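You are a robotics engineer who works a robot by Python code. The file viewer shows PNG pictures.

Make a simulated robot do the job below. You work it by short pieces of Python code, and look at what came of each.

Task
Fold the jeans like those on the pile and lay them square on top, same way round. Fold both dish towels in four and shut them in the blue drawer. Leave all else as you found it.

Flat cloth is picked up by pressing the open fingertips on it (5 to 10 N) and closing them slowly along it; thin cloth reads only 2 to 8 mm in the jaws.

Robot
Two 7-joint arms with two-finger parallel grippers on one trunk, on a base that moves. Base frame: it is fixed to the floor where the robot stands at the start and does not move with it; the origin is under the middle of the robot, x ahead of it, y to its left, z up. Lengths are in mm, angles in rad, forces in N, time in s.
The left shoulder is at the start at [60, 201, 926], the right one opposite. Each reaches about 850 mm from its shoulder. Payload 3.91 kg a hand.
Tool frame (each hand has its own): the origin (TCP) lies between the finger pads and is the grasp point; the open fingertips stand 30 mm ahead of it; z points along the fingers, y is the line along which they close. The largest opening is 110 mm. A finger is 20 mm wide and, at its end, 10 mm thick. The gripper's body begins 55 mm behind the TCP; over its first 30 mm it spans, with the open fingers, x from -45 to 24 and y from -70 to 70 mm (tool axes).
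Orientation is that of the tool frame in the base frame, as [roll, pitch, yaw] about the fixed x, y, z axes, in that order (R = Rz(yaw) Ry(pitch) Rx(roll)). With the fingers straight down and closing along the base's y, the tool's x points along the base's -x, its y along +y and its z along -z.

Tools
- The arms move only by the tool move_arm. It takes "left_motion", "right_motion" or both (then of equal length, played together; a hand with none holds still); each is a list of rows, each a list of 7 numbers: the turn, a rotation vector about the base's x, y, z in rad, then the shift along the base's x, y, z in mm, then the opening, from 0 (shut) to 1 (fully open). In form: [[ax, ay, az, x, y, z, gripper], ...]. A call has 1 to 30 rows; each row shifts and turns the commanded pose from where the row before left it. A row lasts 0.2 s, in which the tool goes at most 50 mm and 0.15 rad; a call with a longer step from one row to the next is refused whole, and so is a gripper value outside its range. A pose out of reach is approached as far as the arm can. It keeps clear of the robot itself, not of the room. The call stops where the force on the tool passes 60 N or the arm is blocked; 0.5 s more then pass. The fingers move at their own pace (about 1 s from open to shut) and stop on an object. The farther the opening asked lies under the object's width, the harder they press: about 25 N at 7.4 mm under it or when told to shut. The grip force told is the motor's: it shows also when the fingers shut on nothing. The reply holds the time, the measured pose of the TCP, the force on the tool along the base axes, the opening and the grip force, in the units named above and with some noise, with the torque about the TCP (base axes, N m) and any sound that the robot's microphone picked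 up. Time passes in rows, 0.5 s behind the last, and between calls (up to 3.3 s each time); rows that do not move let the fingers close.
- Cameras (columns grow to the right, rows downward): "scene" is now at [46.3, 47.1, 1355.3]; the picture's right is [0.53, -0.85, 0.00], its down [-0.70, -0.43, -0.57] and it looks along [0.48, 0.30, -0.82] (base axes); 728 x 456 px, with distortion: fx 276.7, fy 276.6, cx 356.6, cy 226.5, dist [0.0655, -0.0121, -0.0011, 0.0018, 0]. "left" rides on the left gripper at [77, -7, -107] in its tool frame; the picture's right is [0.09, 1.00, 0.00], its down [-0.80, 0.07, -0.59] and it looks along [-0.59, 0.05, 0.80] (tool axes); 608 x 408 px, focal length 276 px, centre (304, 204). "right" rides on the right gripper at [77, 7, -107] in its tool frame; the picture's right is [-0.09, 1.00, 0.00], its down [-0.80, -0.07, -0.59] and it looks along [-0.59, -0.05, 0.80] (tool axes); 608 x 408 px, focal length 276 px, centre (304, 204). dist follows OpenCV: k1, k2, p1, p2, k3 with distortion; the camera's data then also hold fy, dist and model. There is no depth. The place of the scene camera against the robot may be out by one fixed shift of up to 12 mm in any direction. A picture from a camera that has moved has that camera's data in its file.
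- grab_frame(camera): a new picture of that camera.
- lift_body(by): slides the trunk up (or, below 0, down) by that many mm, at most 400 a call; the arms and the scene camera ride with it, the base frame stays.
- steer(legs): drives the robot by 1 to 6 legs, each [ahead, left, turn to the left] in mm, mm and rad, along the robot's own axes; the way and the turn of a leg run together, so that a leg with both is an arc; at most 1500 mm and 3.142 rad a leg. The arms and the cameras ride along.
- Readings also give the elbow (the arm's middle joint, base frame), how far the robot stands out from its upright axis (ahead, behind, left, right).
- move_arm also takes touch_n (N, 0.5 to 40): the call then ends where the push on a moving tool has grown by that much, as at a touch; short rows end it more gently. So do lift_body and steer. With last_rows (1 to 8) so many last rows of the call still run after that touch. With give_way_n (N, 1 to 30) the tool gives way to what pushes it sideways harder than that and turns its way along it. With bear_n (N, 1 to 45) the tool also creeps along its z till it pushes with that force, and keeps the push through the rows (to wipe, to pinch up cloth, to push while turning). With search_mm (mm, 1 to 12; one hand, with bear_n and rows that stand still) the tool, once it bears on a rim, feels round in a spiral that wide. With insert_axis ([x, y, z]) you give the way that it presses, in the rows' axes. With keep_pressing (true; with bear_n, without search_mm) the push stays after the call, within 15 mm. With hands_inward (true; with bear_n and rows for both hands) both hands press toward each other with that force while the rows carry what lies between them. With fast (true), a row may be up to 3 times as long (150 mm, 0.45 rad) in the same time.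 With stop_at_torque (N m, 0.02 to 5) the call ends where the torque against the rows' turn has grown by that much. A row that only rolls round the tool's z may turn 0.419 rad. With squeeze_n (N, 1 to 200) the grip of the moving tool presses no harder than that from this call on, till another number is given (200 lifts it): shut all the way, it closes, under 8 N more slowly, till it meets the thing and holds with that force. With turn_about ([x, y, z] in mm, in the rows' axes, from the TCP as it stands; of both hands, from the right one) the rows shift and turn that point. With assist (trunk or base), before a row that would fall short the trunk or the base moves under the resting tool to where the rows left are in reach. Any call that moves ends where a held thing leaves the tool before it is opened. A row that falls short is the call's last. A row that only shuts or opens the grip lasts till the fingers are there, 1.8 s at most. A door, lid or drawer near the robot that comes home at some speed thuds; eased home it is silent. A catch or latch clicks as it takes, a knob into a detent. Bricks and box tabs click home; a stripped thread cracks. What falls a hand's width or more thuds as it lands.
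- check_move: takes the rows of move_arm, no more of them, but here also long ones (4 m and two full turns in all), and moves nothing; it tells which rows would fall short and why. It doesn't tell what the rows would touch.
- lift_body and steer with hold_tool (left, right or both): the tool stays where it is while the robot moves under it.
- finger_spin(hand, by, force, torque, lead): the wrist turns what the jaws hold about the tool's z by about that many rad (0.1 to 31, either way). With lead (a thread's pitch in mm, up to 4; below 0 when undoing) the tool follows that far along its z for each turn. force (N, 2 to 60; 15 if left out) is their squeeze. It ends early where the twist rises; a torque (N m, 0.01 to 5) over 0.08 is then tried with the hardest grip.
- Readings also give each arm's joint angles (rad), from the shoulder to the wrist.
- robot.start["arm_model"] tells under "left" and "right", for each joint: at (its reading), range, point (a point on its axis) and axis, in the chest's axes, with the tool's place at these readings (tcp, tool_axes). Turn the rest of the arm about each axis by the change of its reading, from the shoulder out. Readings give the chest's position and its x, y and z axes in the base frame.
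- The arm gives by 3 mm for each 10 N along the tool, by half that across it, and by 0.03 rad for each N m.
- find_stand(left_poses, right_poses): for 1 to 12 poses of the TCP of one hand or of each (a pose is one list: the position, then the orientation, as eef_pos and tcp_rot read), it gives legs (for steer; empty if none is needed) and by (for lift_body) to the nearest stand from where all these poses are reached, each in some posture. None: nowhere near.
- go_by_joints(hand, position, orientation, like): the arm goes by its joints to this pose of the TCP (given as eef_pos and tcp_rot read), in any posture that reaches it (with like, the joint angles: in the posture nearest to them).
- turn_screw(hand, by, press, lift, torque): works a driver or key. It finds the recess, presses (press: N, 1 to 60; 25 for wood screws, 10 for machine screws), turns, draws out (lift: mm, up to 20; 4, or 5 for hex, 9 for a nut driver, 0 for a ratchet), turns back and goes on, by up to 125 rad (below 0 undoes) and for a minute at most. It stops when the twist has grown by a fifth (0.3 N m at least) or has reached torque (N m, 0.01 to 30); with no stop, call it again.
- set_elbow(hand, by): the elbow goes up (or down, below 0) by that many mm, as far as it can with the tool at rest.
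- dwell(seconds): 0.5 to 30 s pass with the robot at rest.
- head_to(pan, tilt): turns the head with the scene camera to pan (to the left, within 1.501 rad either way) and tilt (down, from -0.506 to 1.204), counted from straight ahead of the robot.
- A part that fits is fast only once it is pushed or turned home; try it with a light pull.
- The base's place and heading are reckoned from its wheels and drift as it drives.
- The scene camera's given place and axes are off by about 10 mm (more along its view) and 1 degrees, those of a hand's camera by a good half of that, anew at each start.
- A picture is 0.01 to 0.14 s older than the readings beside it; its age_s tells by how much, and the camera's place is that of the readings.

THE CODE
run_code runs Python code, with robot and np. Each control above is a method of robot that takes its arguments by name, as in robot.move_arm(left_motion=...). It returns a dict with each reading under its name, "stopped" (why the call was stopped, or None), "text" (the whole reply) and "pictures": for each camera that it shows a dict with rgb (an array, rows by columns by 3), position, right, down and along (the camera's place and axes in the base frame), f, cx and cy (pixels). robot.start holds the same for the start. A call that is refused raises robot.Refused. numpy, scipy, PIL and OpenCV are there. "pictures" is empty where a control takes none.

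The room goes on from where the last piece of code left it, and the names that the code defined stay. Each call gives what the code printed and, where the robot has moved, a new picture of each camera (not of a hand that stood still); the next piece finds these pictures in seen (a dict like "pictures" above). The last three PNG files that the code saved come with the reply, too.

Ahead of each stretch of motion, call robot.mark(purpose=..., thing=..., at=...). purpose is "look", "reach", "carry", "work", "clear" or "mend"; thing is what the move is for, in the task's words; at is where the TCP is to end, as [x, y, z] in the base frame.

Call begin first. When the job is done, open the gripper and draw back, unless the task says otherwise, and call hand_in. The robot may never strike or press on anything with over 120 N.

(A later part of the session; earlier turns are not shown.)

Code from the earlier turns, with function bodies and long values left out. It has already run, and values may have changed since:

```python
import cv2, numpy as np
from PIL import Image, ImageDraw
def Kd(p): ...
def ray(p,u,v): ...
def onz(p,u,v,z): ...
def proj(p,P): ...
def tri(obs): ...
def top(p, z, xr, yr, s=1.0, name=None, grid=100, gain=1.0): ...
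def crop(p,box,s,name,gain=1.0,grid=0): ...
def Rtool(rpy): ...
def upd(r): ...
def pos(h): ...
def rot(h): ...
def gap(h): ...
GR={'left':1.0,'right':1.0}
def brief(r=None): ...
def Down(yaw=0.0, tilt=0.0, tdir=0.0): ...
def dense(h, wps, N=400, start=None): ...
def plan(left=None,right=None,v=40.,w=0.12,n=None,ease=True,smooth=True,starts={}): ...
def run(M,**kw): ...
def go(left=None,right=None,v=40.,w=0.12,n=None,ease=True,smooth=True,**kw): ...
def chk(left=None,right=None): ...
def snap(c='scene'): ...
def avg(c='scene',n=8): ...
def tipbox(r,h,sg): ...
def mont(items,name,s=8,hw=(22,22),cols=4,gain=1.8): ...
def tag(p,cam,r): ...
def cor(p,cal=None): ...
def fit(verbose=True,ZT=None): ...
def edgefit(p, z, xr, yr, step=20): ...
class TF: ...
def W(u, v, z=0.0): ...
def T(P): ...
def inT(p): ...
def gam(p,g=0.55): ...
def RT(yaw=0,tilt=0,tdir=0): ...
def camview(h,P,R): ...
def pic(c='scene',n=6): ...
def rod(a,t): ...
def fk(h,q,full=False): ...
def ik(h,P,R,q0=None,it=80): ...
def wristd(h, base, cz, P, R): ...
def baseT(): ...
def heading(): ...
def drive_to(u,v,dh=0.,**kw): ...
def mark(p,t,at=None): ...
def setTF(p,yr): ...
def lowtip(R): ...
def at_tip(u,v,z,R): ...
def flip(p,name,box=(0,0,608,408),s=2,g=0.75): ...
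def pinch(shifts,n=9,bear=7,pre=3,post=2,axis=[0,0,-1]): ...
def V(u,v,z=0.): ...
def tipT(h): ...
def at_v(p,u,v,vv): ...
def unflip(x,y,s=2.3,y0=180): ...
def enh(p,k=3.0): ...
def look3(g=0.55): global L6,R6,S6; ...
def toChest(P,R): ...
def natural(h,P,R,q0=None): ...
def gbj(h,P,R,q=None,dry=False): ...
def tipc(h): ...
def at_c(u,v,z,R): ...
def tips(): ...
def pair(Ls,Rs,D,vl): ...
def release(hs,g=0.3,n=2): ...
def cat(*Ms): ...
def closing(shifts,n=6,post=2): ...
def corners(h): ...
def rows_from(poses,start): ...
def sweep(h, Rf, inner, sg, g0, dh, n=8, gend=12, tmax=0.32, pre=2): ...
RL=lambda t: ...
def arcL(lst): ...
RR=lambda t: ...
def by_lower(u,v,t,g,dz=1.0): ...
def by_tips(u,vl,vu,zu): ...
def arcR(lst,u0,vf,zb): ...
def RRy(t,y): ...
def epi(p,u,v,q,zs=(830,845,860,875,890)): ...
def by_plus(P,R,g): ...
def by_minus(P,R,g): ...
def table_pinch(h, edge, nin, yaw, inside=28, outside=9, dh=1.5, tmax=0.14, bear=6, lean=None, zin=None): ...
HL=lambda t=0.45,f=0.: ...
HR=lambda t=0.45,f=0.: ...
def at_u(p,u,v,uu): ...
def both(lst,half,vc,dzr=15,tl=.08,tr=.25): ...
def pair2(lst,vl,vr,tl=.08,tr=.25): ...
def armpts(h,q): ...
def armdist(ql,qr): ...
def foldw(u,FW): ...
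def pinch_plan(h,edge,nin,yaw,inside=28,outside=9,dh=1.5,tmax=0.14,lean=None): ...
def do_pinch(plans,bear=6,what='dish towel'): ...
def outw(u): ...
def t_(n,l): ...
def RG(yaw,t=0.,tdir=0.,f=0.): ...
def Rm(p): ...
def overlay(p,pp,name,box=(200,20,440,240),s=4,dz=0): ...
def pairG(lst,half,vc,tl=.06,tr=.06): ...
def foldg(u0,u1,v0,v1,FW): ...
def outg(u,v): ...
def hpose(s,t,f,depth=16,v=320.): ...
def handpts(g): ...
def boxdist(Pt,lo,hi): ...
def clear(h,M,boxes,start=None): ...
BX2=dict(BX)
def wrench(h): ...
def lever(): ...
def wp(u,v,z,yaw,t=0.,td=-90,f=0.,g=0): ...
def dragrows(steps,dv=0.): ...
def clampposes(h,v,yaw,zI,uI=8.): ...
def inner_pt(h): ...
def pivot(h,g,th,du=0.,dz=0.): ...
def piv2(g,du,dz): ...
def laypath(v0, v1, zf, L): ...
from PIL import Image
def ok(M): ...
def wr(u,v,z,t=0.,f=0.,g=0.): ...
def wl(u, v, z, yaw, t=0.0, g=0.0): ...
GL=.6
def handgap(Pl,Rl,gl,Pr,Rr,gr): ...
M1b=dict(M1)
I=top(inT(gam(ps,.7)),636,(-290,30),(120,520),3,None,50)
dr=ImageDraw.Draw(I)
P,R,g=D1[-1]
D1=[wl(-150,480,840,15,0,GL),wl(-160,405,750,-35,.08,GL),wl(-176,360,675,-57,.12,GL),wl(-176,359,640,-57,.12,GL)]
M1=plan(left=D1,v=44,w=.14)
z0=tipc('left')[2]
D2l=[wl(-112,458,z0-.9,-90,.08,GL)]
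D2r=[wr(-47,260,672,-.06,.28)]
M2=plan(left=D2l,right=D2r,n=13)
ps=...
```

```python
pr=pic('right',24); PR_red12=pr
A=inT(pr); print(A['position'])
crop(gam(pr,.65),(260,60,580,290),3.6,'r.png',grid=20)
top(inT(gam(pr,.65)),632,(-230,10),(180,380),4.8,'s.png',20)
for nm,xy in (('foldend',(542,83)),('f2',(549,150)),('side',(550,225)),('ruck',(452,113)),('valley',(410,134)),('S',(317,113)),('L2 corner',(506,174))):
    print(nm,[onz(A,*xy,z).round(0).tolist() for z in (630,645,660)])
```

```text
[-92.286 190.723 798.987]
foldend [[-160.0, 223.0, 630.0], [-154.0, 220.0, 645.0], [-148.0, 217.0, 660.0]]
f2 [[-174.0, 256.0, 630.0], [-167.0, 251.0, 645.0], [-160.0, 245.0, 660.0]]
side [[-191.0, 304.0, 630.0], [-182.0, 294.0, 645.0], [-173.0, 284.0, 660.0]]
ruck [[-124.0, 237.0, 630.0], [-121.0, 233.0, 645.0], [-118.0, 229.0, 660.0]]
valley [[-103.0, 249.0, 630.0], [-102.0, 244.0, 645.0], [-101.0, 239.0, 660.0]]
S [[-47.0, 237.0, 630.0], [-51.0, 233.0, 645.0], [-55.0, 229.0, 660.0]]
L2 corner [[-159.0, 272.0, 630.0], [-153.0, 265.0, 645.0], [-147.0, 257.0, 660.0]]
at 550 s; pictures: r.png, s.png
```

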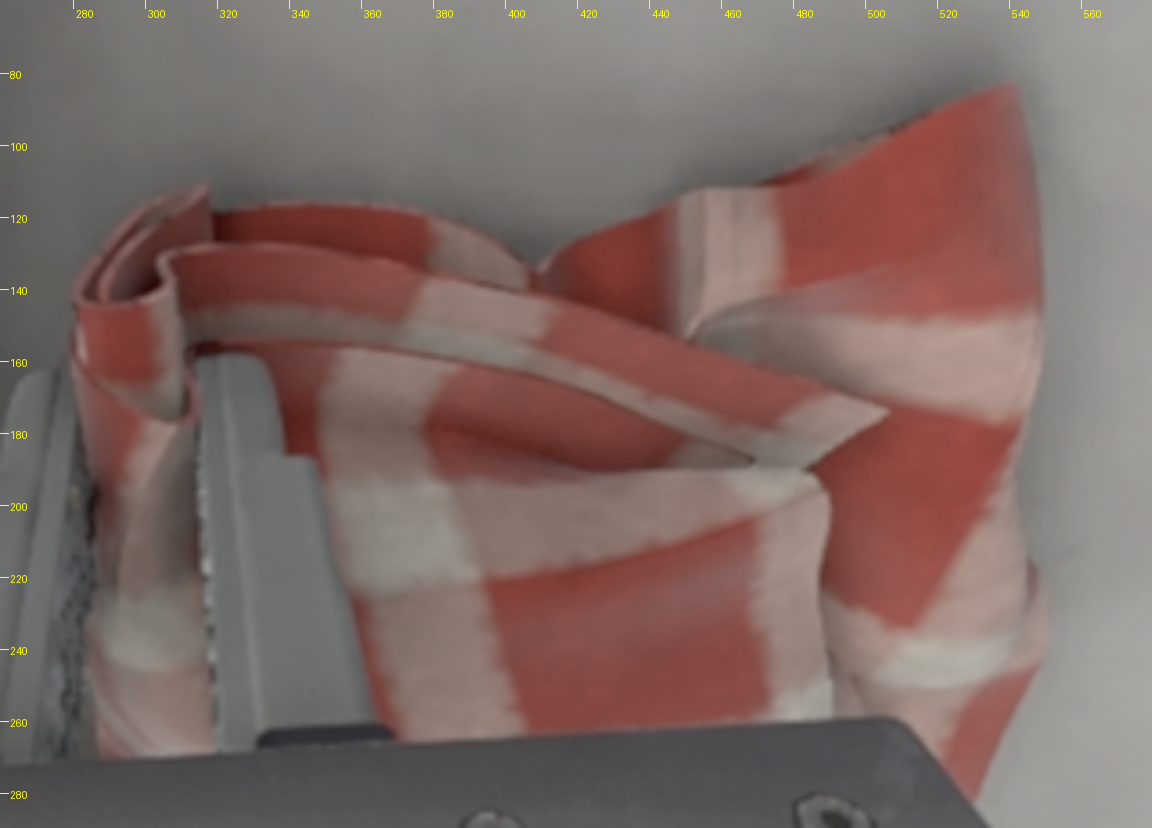

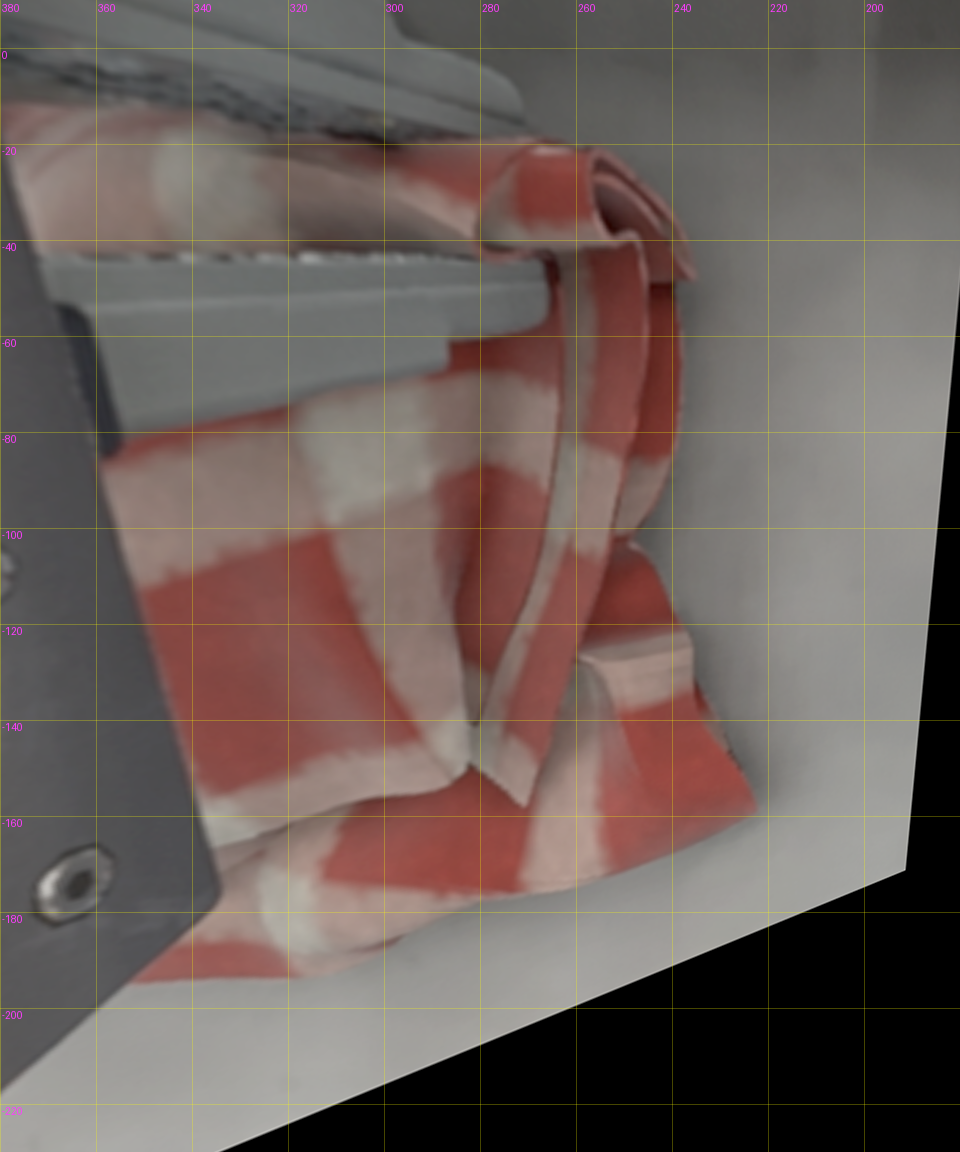

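```python
E1=[wr(-66,262,692,-.06,.08),wr(-102,262,690,-.06,-.15)]
M=plan(right=E1,v=14,w=.07)
print(len(M['right_motion']),clear('right',M,BX2),handgap(pos('left'),rot('left'),.6,*E1[-1]))
if ok(M):
    mark('mend','red dish towel',E1[-1][0])
    run(M); print(tipc('left'),tipc('right')); brief()
    pr=pic('right',12); ps=pic('scene',10); PR_red13=pr
    Image.fromarray(gam(pr,.7)['rgb'].astype('uint8')).resize((1216,816),Image.LANCZOS).save('r.png')
    top(inT(gam(ps,.7)),634,(-290,30),(120,520),3,'s.png',50)
    top(inT(gam(pr,.65)),636,(-240,10),(180,380),4.6,'l.png',20)
```

```text
8 {'slab': np.float64(1.9), 'leg': np.float64(125.3), 'panel': np.float64(119.7), 'bar': np.float64(192.8), 'wallR': np.float64(74.7), 'wallL': np.float64(204.5), 'apron': np.float64(36.2), 'floor': np.float64(46.0), 'chest': np.float64(170.2), 'green': np.float64(0.0)} 77.59915398256373
every row is in reach
[-112.144  457.273  634.796] [-101.88   262.1    689.906]
t 552.0 stopped: None | base [-53.2, 527.8, -0.037] chest z 1144.5
  left [335.2, 484.3, 664.7] [-3.14, 0.08, 1.522] F [-1.4, -1.1, 4.6] gap 64.6 g 0.1 elb [345.0, 635.0, 1152.0]
  right [341.1, 287.9, 719.5] [2.986, -0.054, -1.607] F [0.1, 0.1, 0.3] gap 15.4 g 22.0 elb [315.0, 215.0, 1218.0]
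  >> right joints allow a turn about the tool's z of [5.411, -2.443]
at 552 s; pictures: scene, right, r.png, s.png, l.png
```

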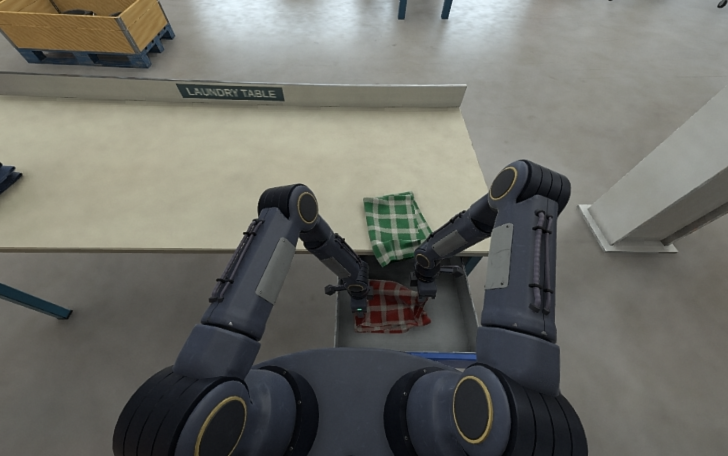

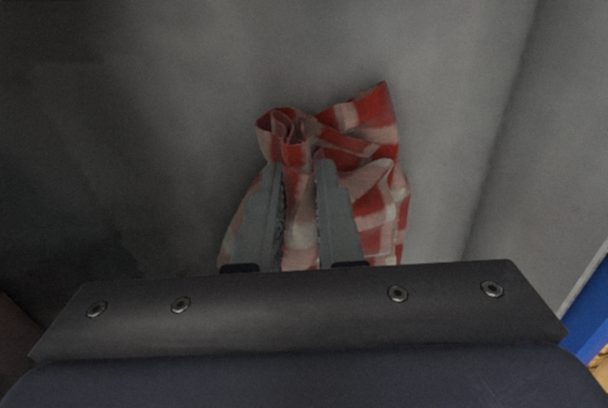

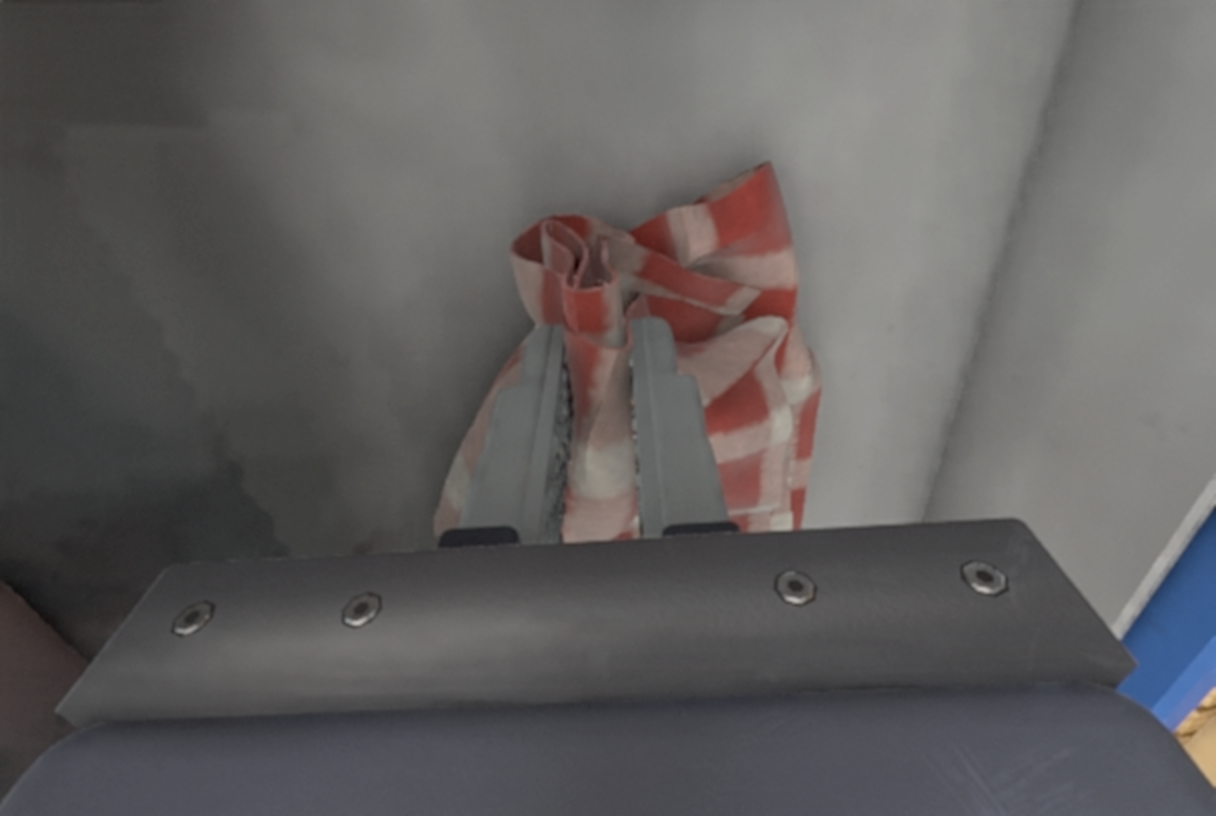

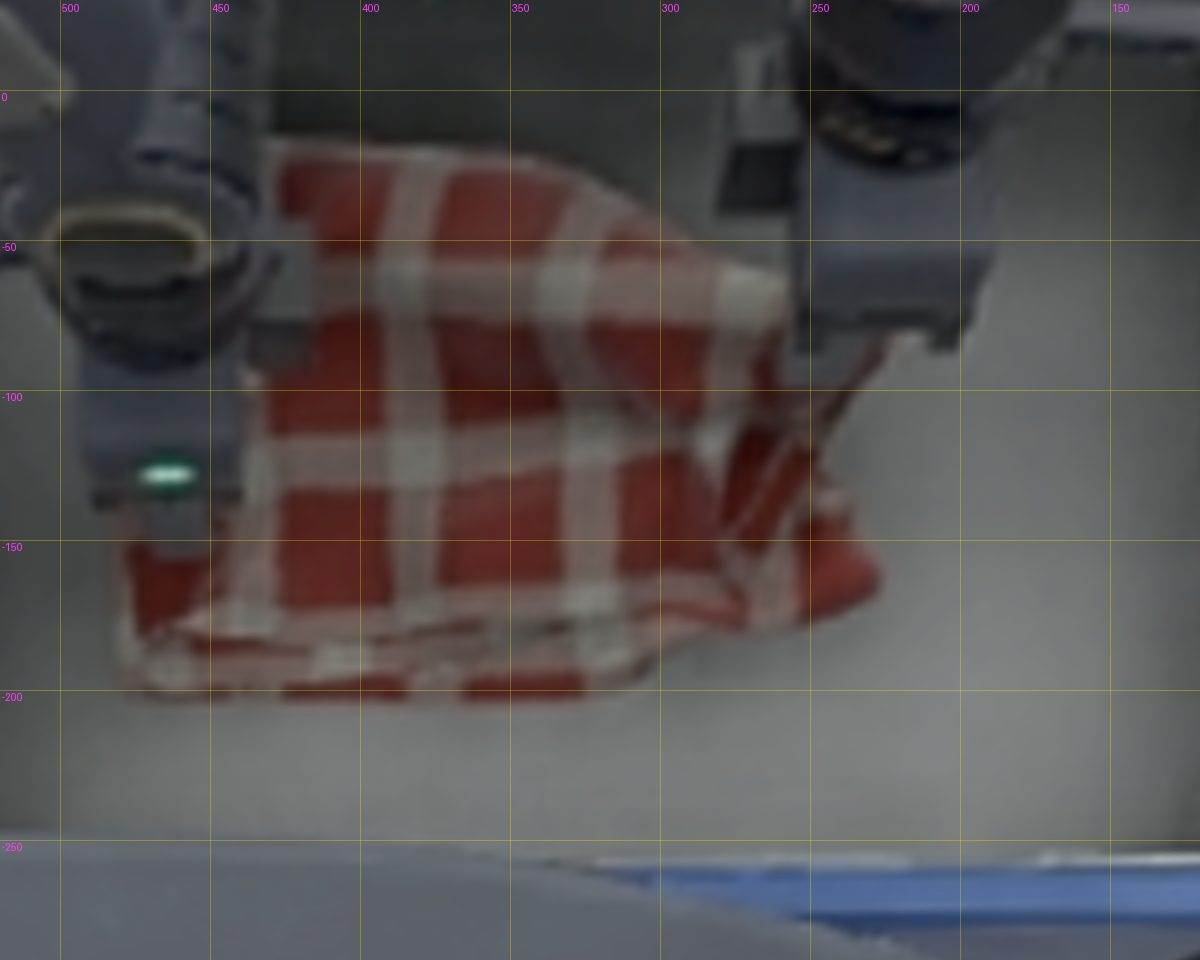

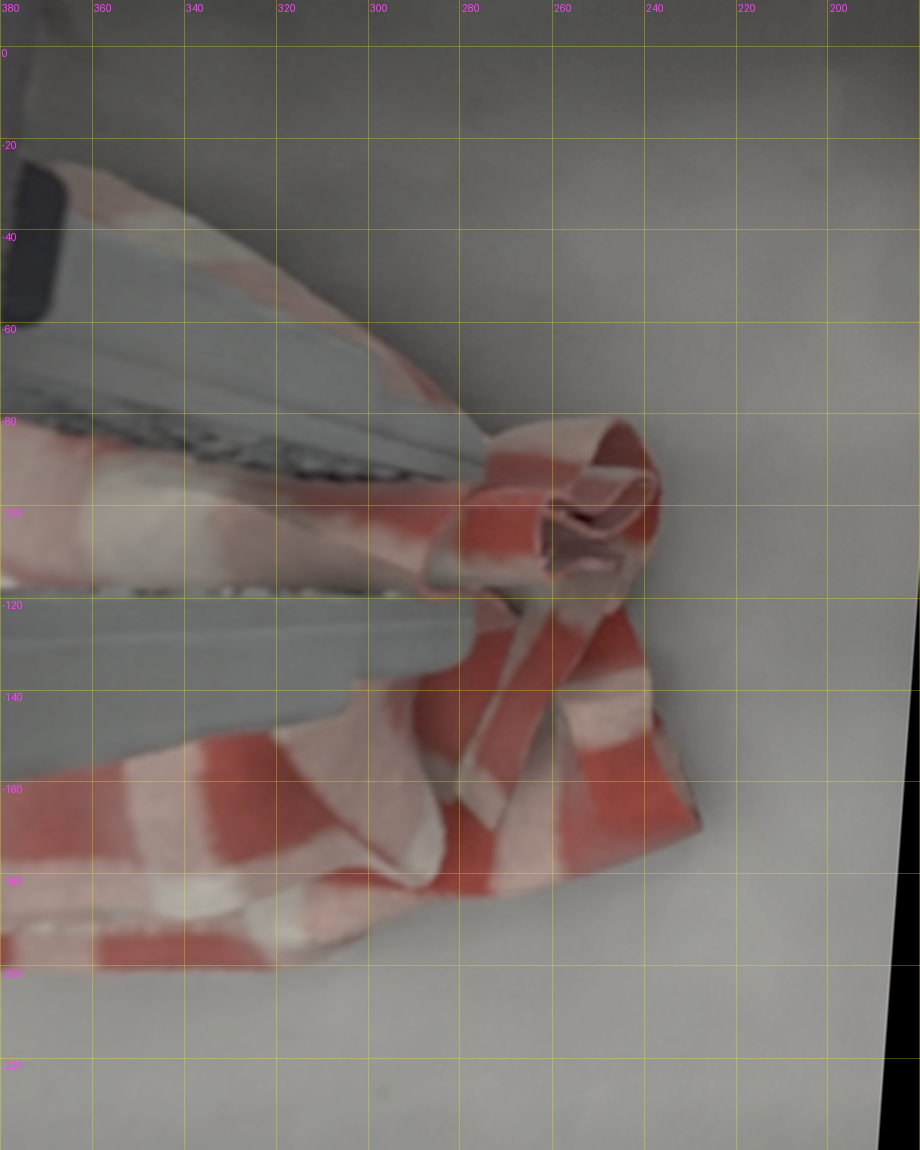

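```python
E2=[wr(-88,261,680,-.06,0),wr(-72,259,668,-.06,.12)]
M=plan(right=E2,v=10,w=.07)
c=clear('right',M,BX2); print(len(M['right_motion']),c)
if ok(M):
    mark('mend','red dish towel',E2[-1][0])
    run(M); print(tipc('left'),tipc('right')); brief()
    pr=pic('right',12); ps=pic('scene',10); PR_red14=pr
    crop(gam(pr,.65),(200,60,520,290),3.6,'r.png',grid=20)
    top(inT(gam(ps,.7)),634,(-290,30),(120,520),3,'s.png',50)
```

```text
5 {'slab': np.float64(15.3), 'leg': np.float64(128.9), 'panel': np.float64(118.3), 'bar': np.float64(183.8), 'wallR': np.float64(71.1), 'wallL': np.float64(206.3), 'apron': np.float64(47.3), 'floor': np.float64(38.2), 'chest': np.float64(166.2), 'green': np.float64(0.0)}
every row is in reach
[-112.062  457.777  634.796] [-72.301 259.611 667.876]
t 553.7 stopped: None | base [-53.2, 527.8, -0.037] chest z 1144.0
  left [335.3, 484.8, 664.7] [-3.14, 0.08, 1.524] F [-1.5, -0.8, 4.9] gap 64.6 g 0.1 elb [345.0, 635.0, 1152.0]
  right [362.4, 284.8, 697.6] [-3.023, -0.066, -1.628] F [-0.7, 0.4, 0.0] gap 15.4 g 22.2 elb [327.0, 400.0, 1197.0]
  >> right joints allow a turn about the tool's z of [6.283, -3.316]
at 554 s; pictures: scene, right, r.png, s.png
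```

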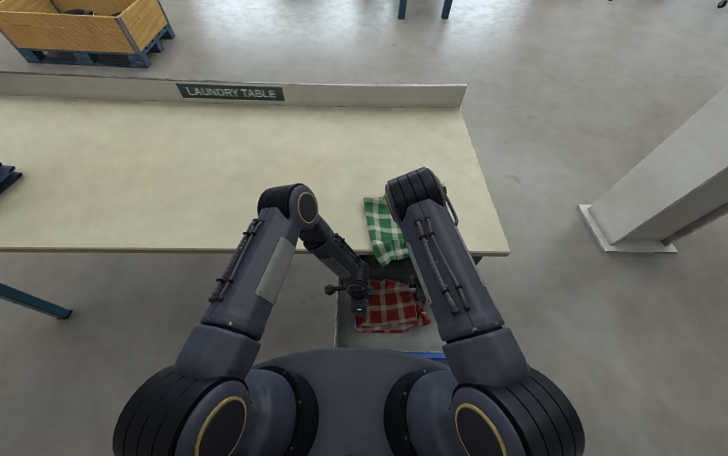

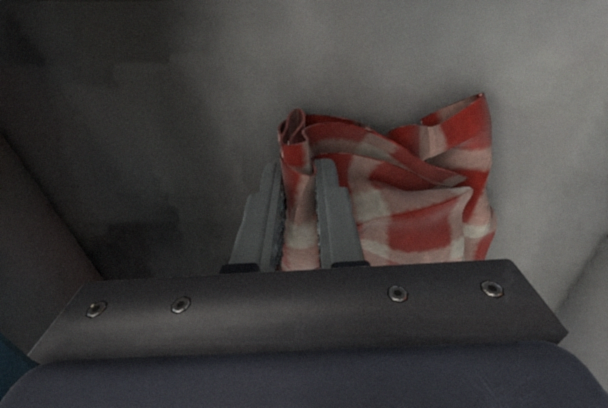

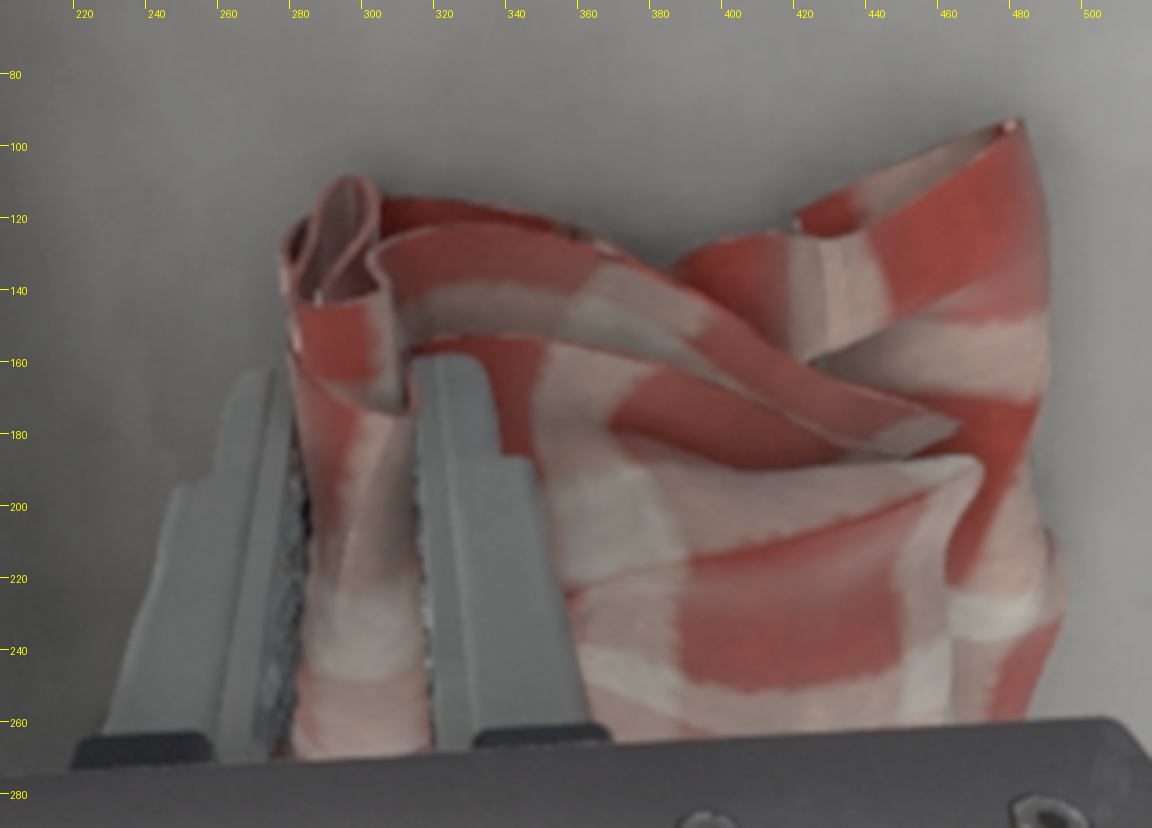

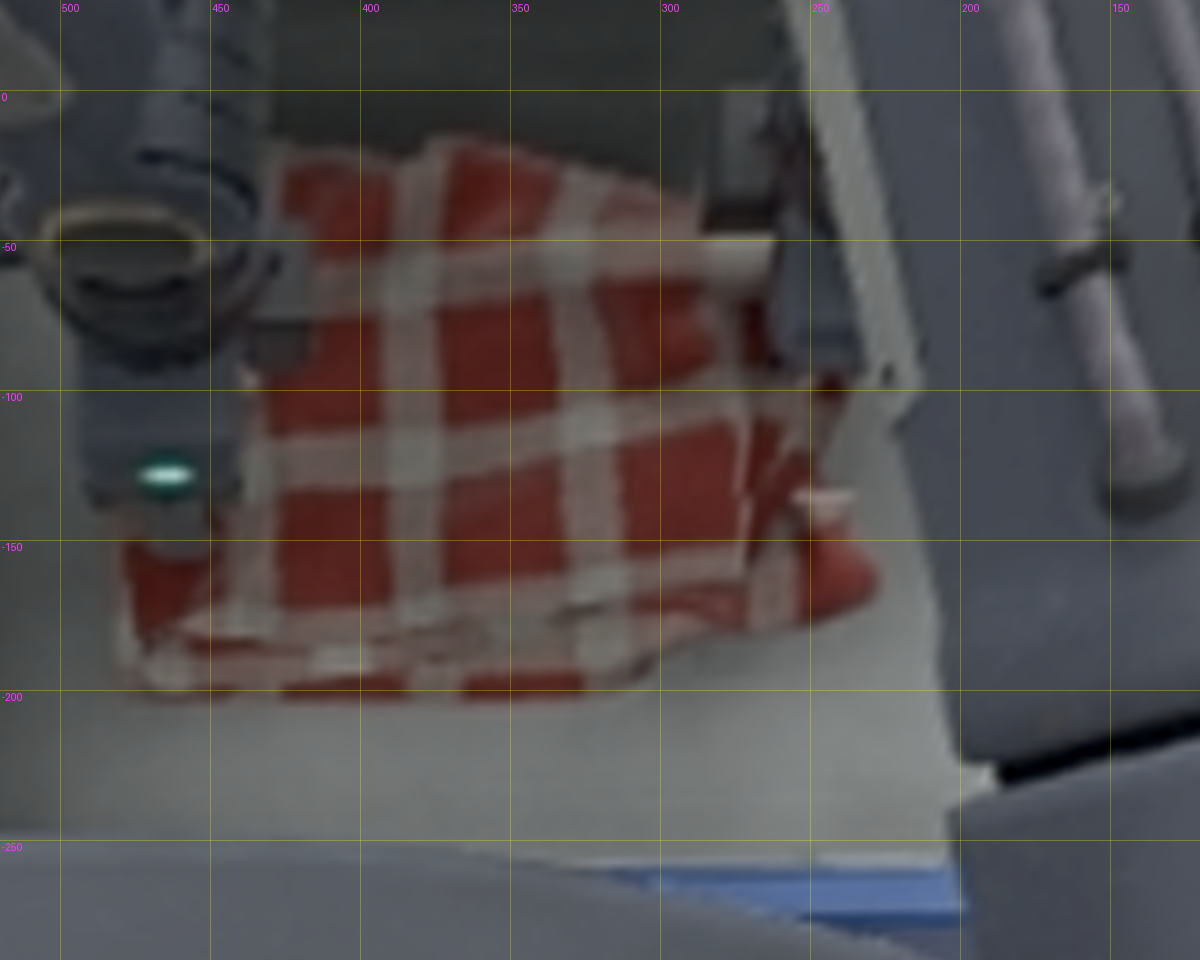

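```python
GR['right']=.14
F1=[wr(-50,259,668,-.06,.26,.54),wr(-42,258,676,-.06,.32,.56)]
F2=[wr(-62,250,712,-.03,.2,.5),wr(-125,238,715,0,.05,.42)]
M=cat(plan(right=F1,n=7),plan(right=F2,v=24,w=.08,starts={'right':F1[-1]}))
c=clear('right',M,BX2); print(len(M['right_motion']),c)
if c['slab']>5 and ok(M):
    mark('mend','red dish towel',F2[-1][0])
    run(M); print(tipc('left'),tipc('right')); brief()
    pr=pic('right',12); ps=pic('scene',10); PR_red15,PS_red15=pr,ps
    crop(gam(pr,.65),(130,50,450,280),3.6,'r.png',grid=20)
    top(inT(gam(ps,.7)),634,(-290,30),(120,520),3,'s.png',50)
    top(inT(gam(pr,.65)),636,(-240,10),(180,380),4.6,'l.png',20)
```

```text
12 {'slab': np.float64(2.2), 'leg': np.float64(124.4), 'panel': np.float64(85.1), 'bar': np.float64(164.5), 'wallR': np.float64(66.0), 'wallL': np.float64(204.2), 'apron': np.float64(36.4), 'floor': np.float64(29.6), 'chest': np.float64(116.4), 'green': np.float64(0.0)}
at 554 s; pictures: none, as the robot has not moved
```

```python
F1=[wr(-51,259,667,-.06,.34,.54),wr(-45,258,674,-.06,.40,.56)]
F2=[wr(-70,250,710,-.03,.3,.5),wr(-128,238,712,0,.08,.42)]
M=cat(plan(right=F1,n=7),plan(right=F2,v=24,w=.08,starts={'right':F1[-1]}))
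c=clear('right',M,BX2); print(len(M['right_motion']),c)
if c['slab']>5 and ok(M):
    mark('mend','red dish towel',F2[-1][0])
    run(M); print(tipc('left'),tipc('right')); brief()
    pr=pic('right',12); ps=pic('scene',10); PR_red15,PS_red15=pr,ps
    crop(gam(pr,.65),(130,50,450,280),3.6,'r.png',grid=20)
    top(inT(gam(ps,.7)),634,(-290,30),(120,520),3,'s.png',50)
    top(inT(gam(pr,.65)),636,(-240,10),(180,380),4.6,'l.png',20)
```

```text
13 {'slab': np.float64(13.9), 'leg': np.float64(130.8), 'panel': np.float64(78.1), 'bar': np.float64(160.1), 'wallR': np.float64(61.6), 'wallL': np.float64(203.2), 'apron': np.float64(47.2), 'floor': np.float64(25.2), 'chest': np.float64(108.7), 'green': np.float64(0.0)}
every row is in reach
[-112.067  457.777  634.796] [-128.788  236.912  712.31 ]
t 556.9 stopped: None | base [-53.2, 527.8, -0.037] chest z 1143.6
  left [335.3, 484.8, 664.7] [-3.14, 0.08, 1.522] F [-1.5, -0.7, 4.5] gap 64.6 g 0.1 elb [345.0, 635.0, 1152.0]
  right [305.8, 262.5, 742.2] [-3.056, 0.005, -1.616] F [0.0, 0.6, 0.0] gap 47.7 g 0.0 elb [319.0, 414.0, 1218.0]
  >> right joints allow a turn about the tool's z of [6.283, -3.142]
at 557 s; pictures: scene, right, r.png, s.png, l.png
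```

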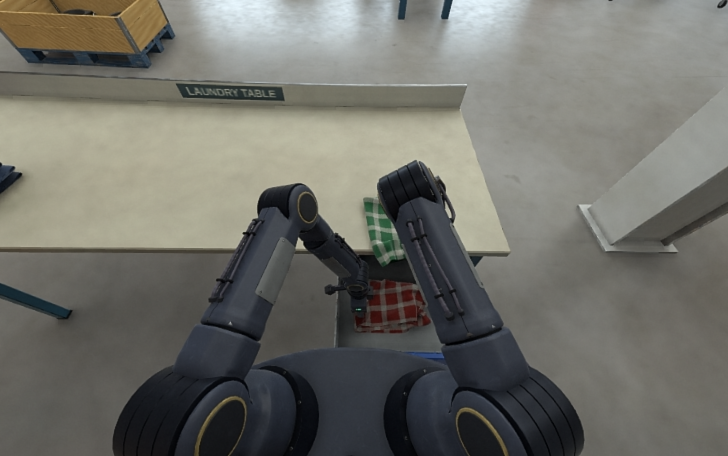

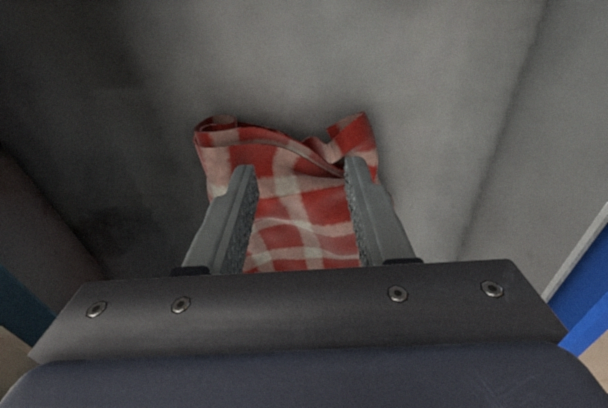

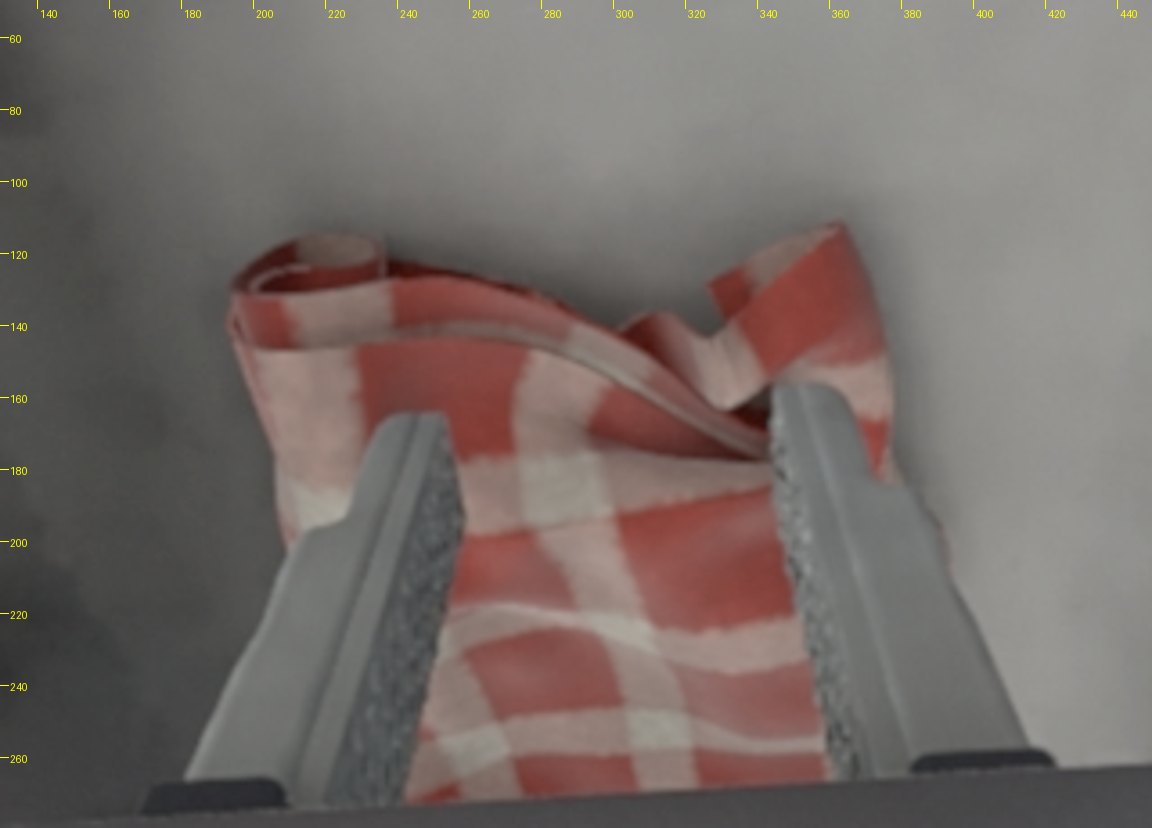

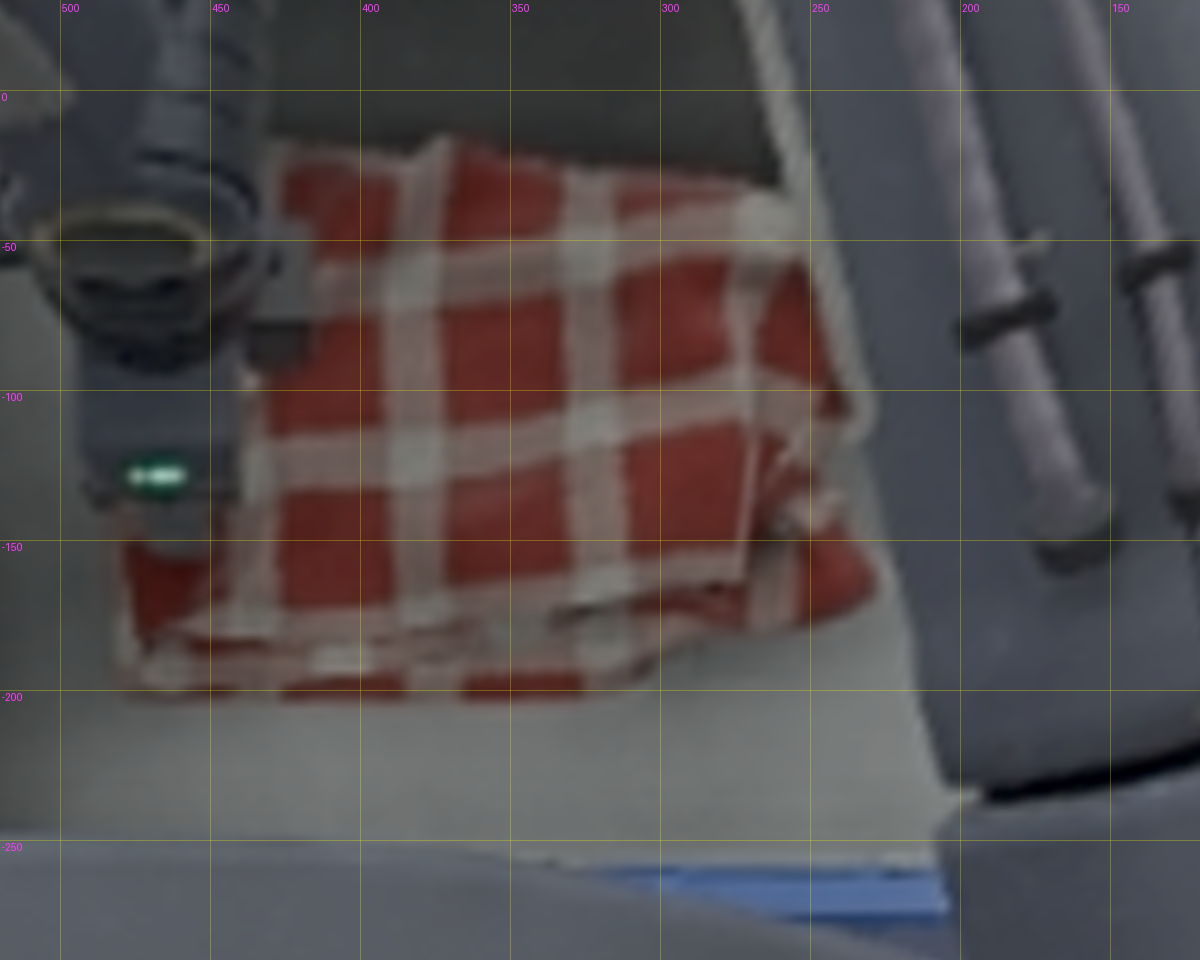

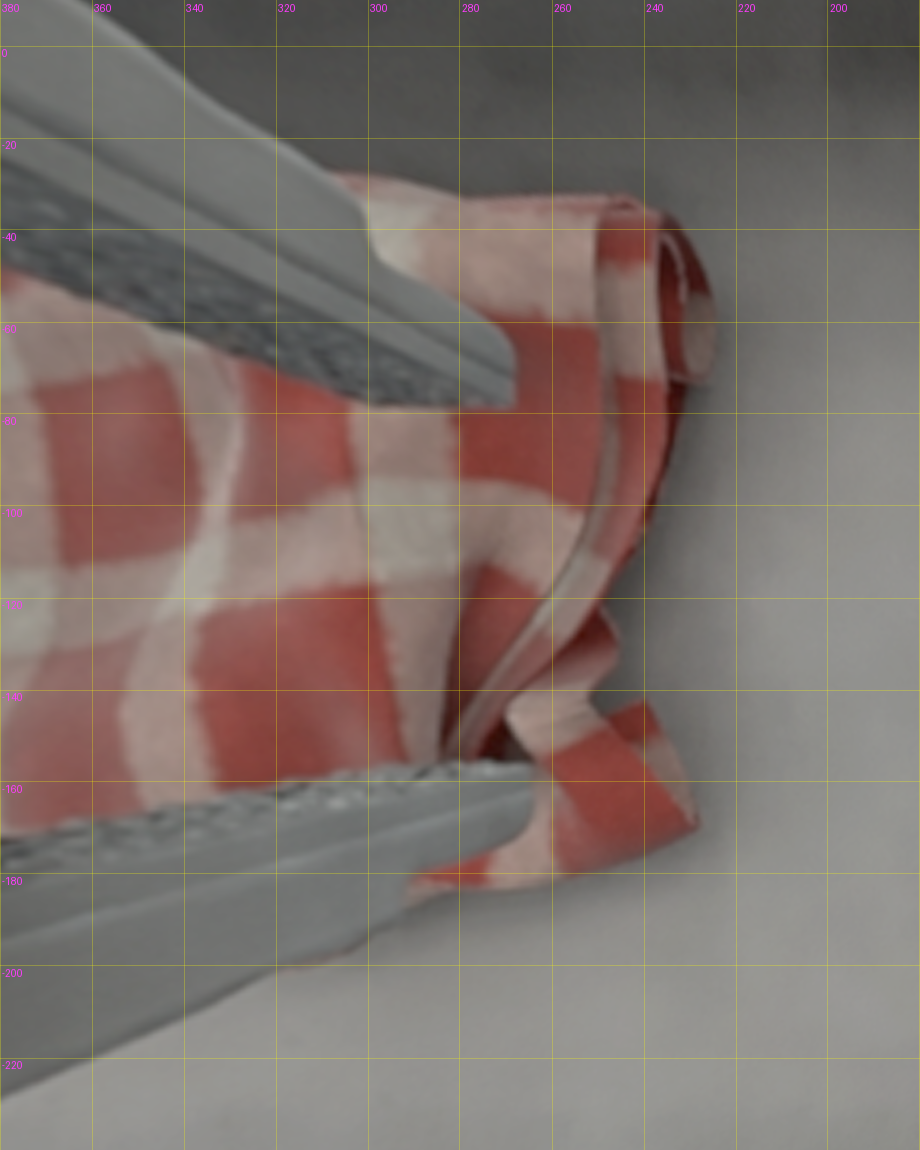

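```python
z0=tipc('left')[2]
G1=[wl(-127,386,z0,-90,.08,GL)]
G1r=[wr(-126,205,735,.2,0,.8)]
M=plan(left=G1,right=G1r,n=9)
print(clear('left',M,BX2),clear('right',M,BX2),handgap(*G1[-1],*G1r[-1]))
if ok(M):
    mark('mend','red dish towel',G1[-1][0])
    run(M); print(tipc('left'),tipc('right')); brief()
    pl=pic('left',8); pr=pic('right',8); ps=pic('scene',10)
    Image.fromarray(gam(pl,.7)['rgb'].astype('uint8')).resize((1216,816),Image.LANCZOS).save('l.png')
    Image.fromarray(gam(pr,.7)['rgb'].astype('uint8')).resize((1216,816),Image.LANCZOS).save('r.png')
    top(inT(gam(ps,.7)),634,(-290,30),(120,520),3,'s.png',50)
    A=inT(pl)
    for xy in ((154,130),(250,118),(350,129),(505,146)): print(xy,onz(A,*xy,636).round(0))
```

```text
{'slab': np.float64(50.6), 'leg': np.float64(272.4), 'panel': np.float64(80.0), 'bar': np.float64(134.2), 'wallR': np.float64(213.8), 'wallL': np.float64(14.0), 'apron': np.float64(78.0), 'floor': np.float64(5.9), 'chest': np.float64(147.2), 'green': np.float64(0.0)} {'slab': np.float64(56.0), 'leg': np.float64(124.7), 'panel': np.float64(78.1), 'bar': np.float64(154.4), 'wallR': np.float64(73.3), 'wallL': np.float64(253.6), 'apron': np.float64(94.0), 'floor': np.float64(82.8), 'chest': np.float64(107.7), 'green': np.float64(0.0)} 104.02728994530463
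every row is in reach
[-126.441  386.778  634.694] [-126.041  205.241  735.28 ]
t 559.3 stopped: None | base [-53.2, 527.8, -0.037] chest z 1143.6
  left [317.7, 414.5, 664.6] [-3.14, 0.079, 1.524] F [-0.6, 0.9, 5.1] gap 64.6 g 0.0 elb [330.0, 591.0, 1138.0]
  right [309.5, 224.9, 764.7] [3.138, 0.197, -1.618] F [0.0, 0.6, 0.2] gap 88.6 g 0.1 elb [326.0, 334.0, 1240.0]
  >> left joints allow a turn about the tool's z of [2.967, -4.712]
  >> right joints allow a turn about the tool's z of [2.967, -2.967]
(154, 130) [-217.  400.  636.]
(250, 118) [-168.  411.  636.]
(350, 129) [-117.  410.  636.]
(505, 146) [-33. 408. 636.]
at 559 s; pictures: scene, right, left, l.png, r.png, s.png
```

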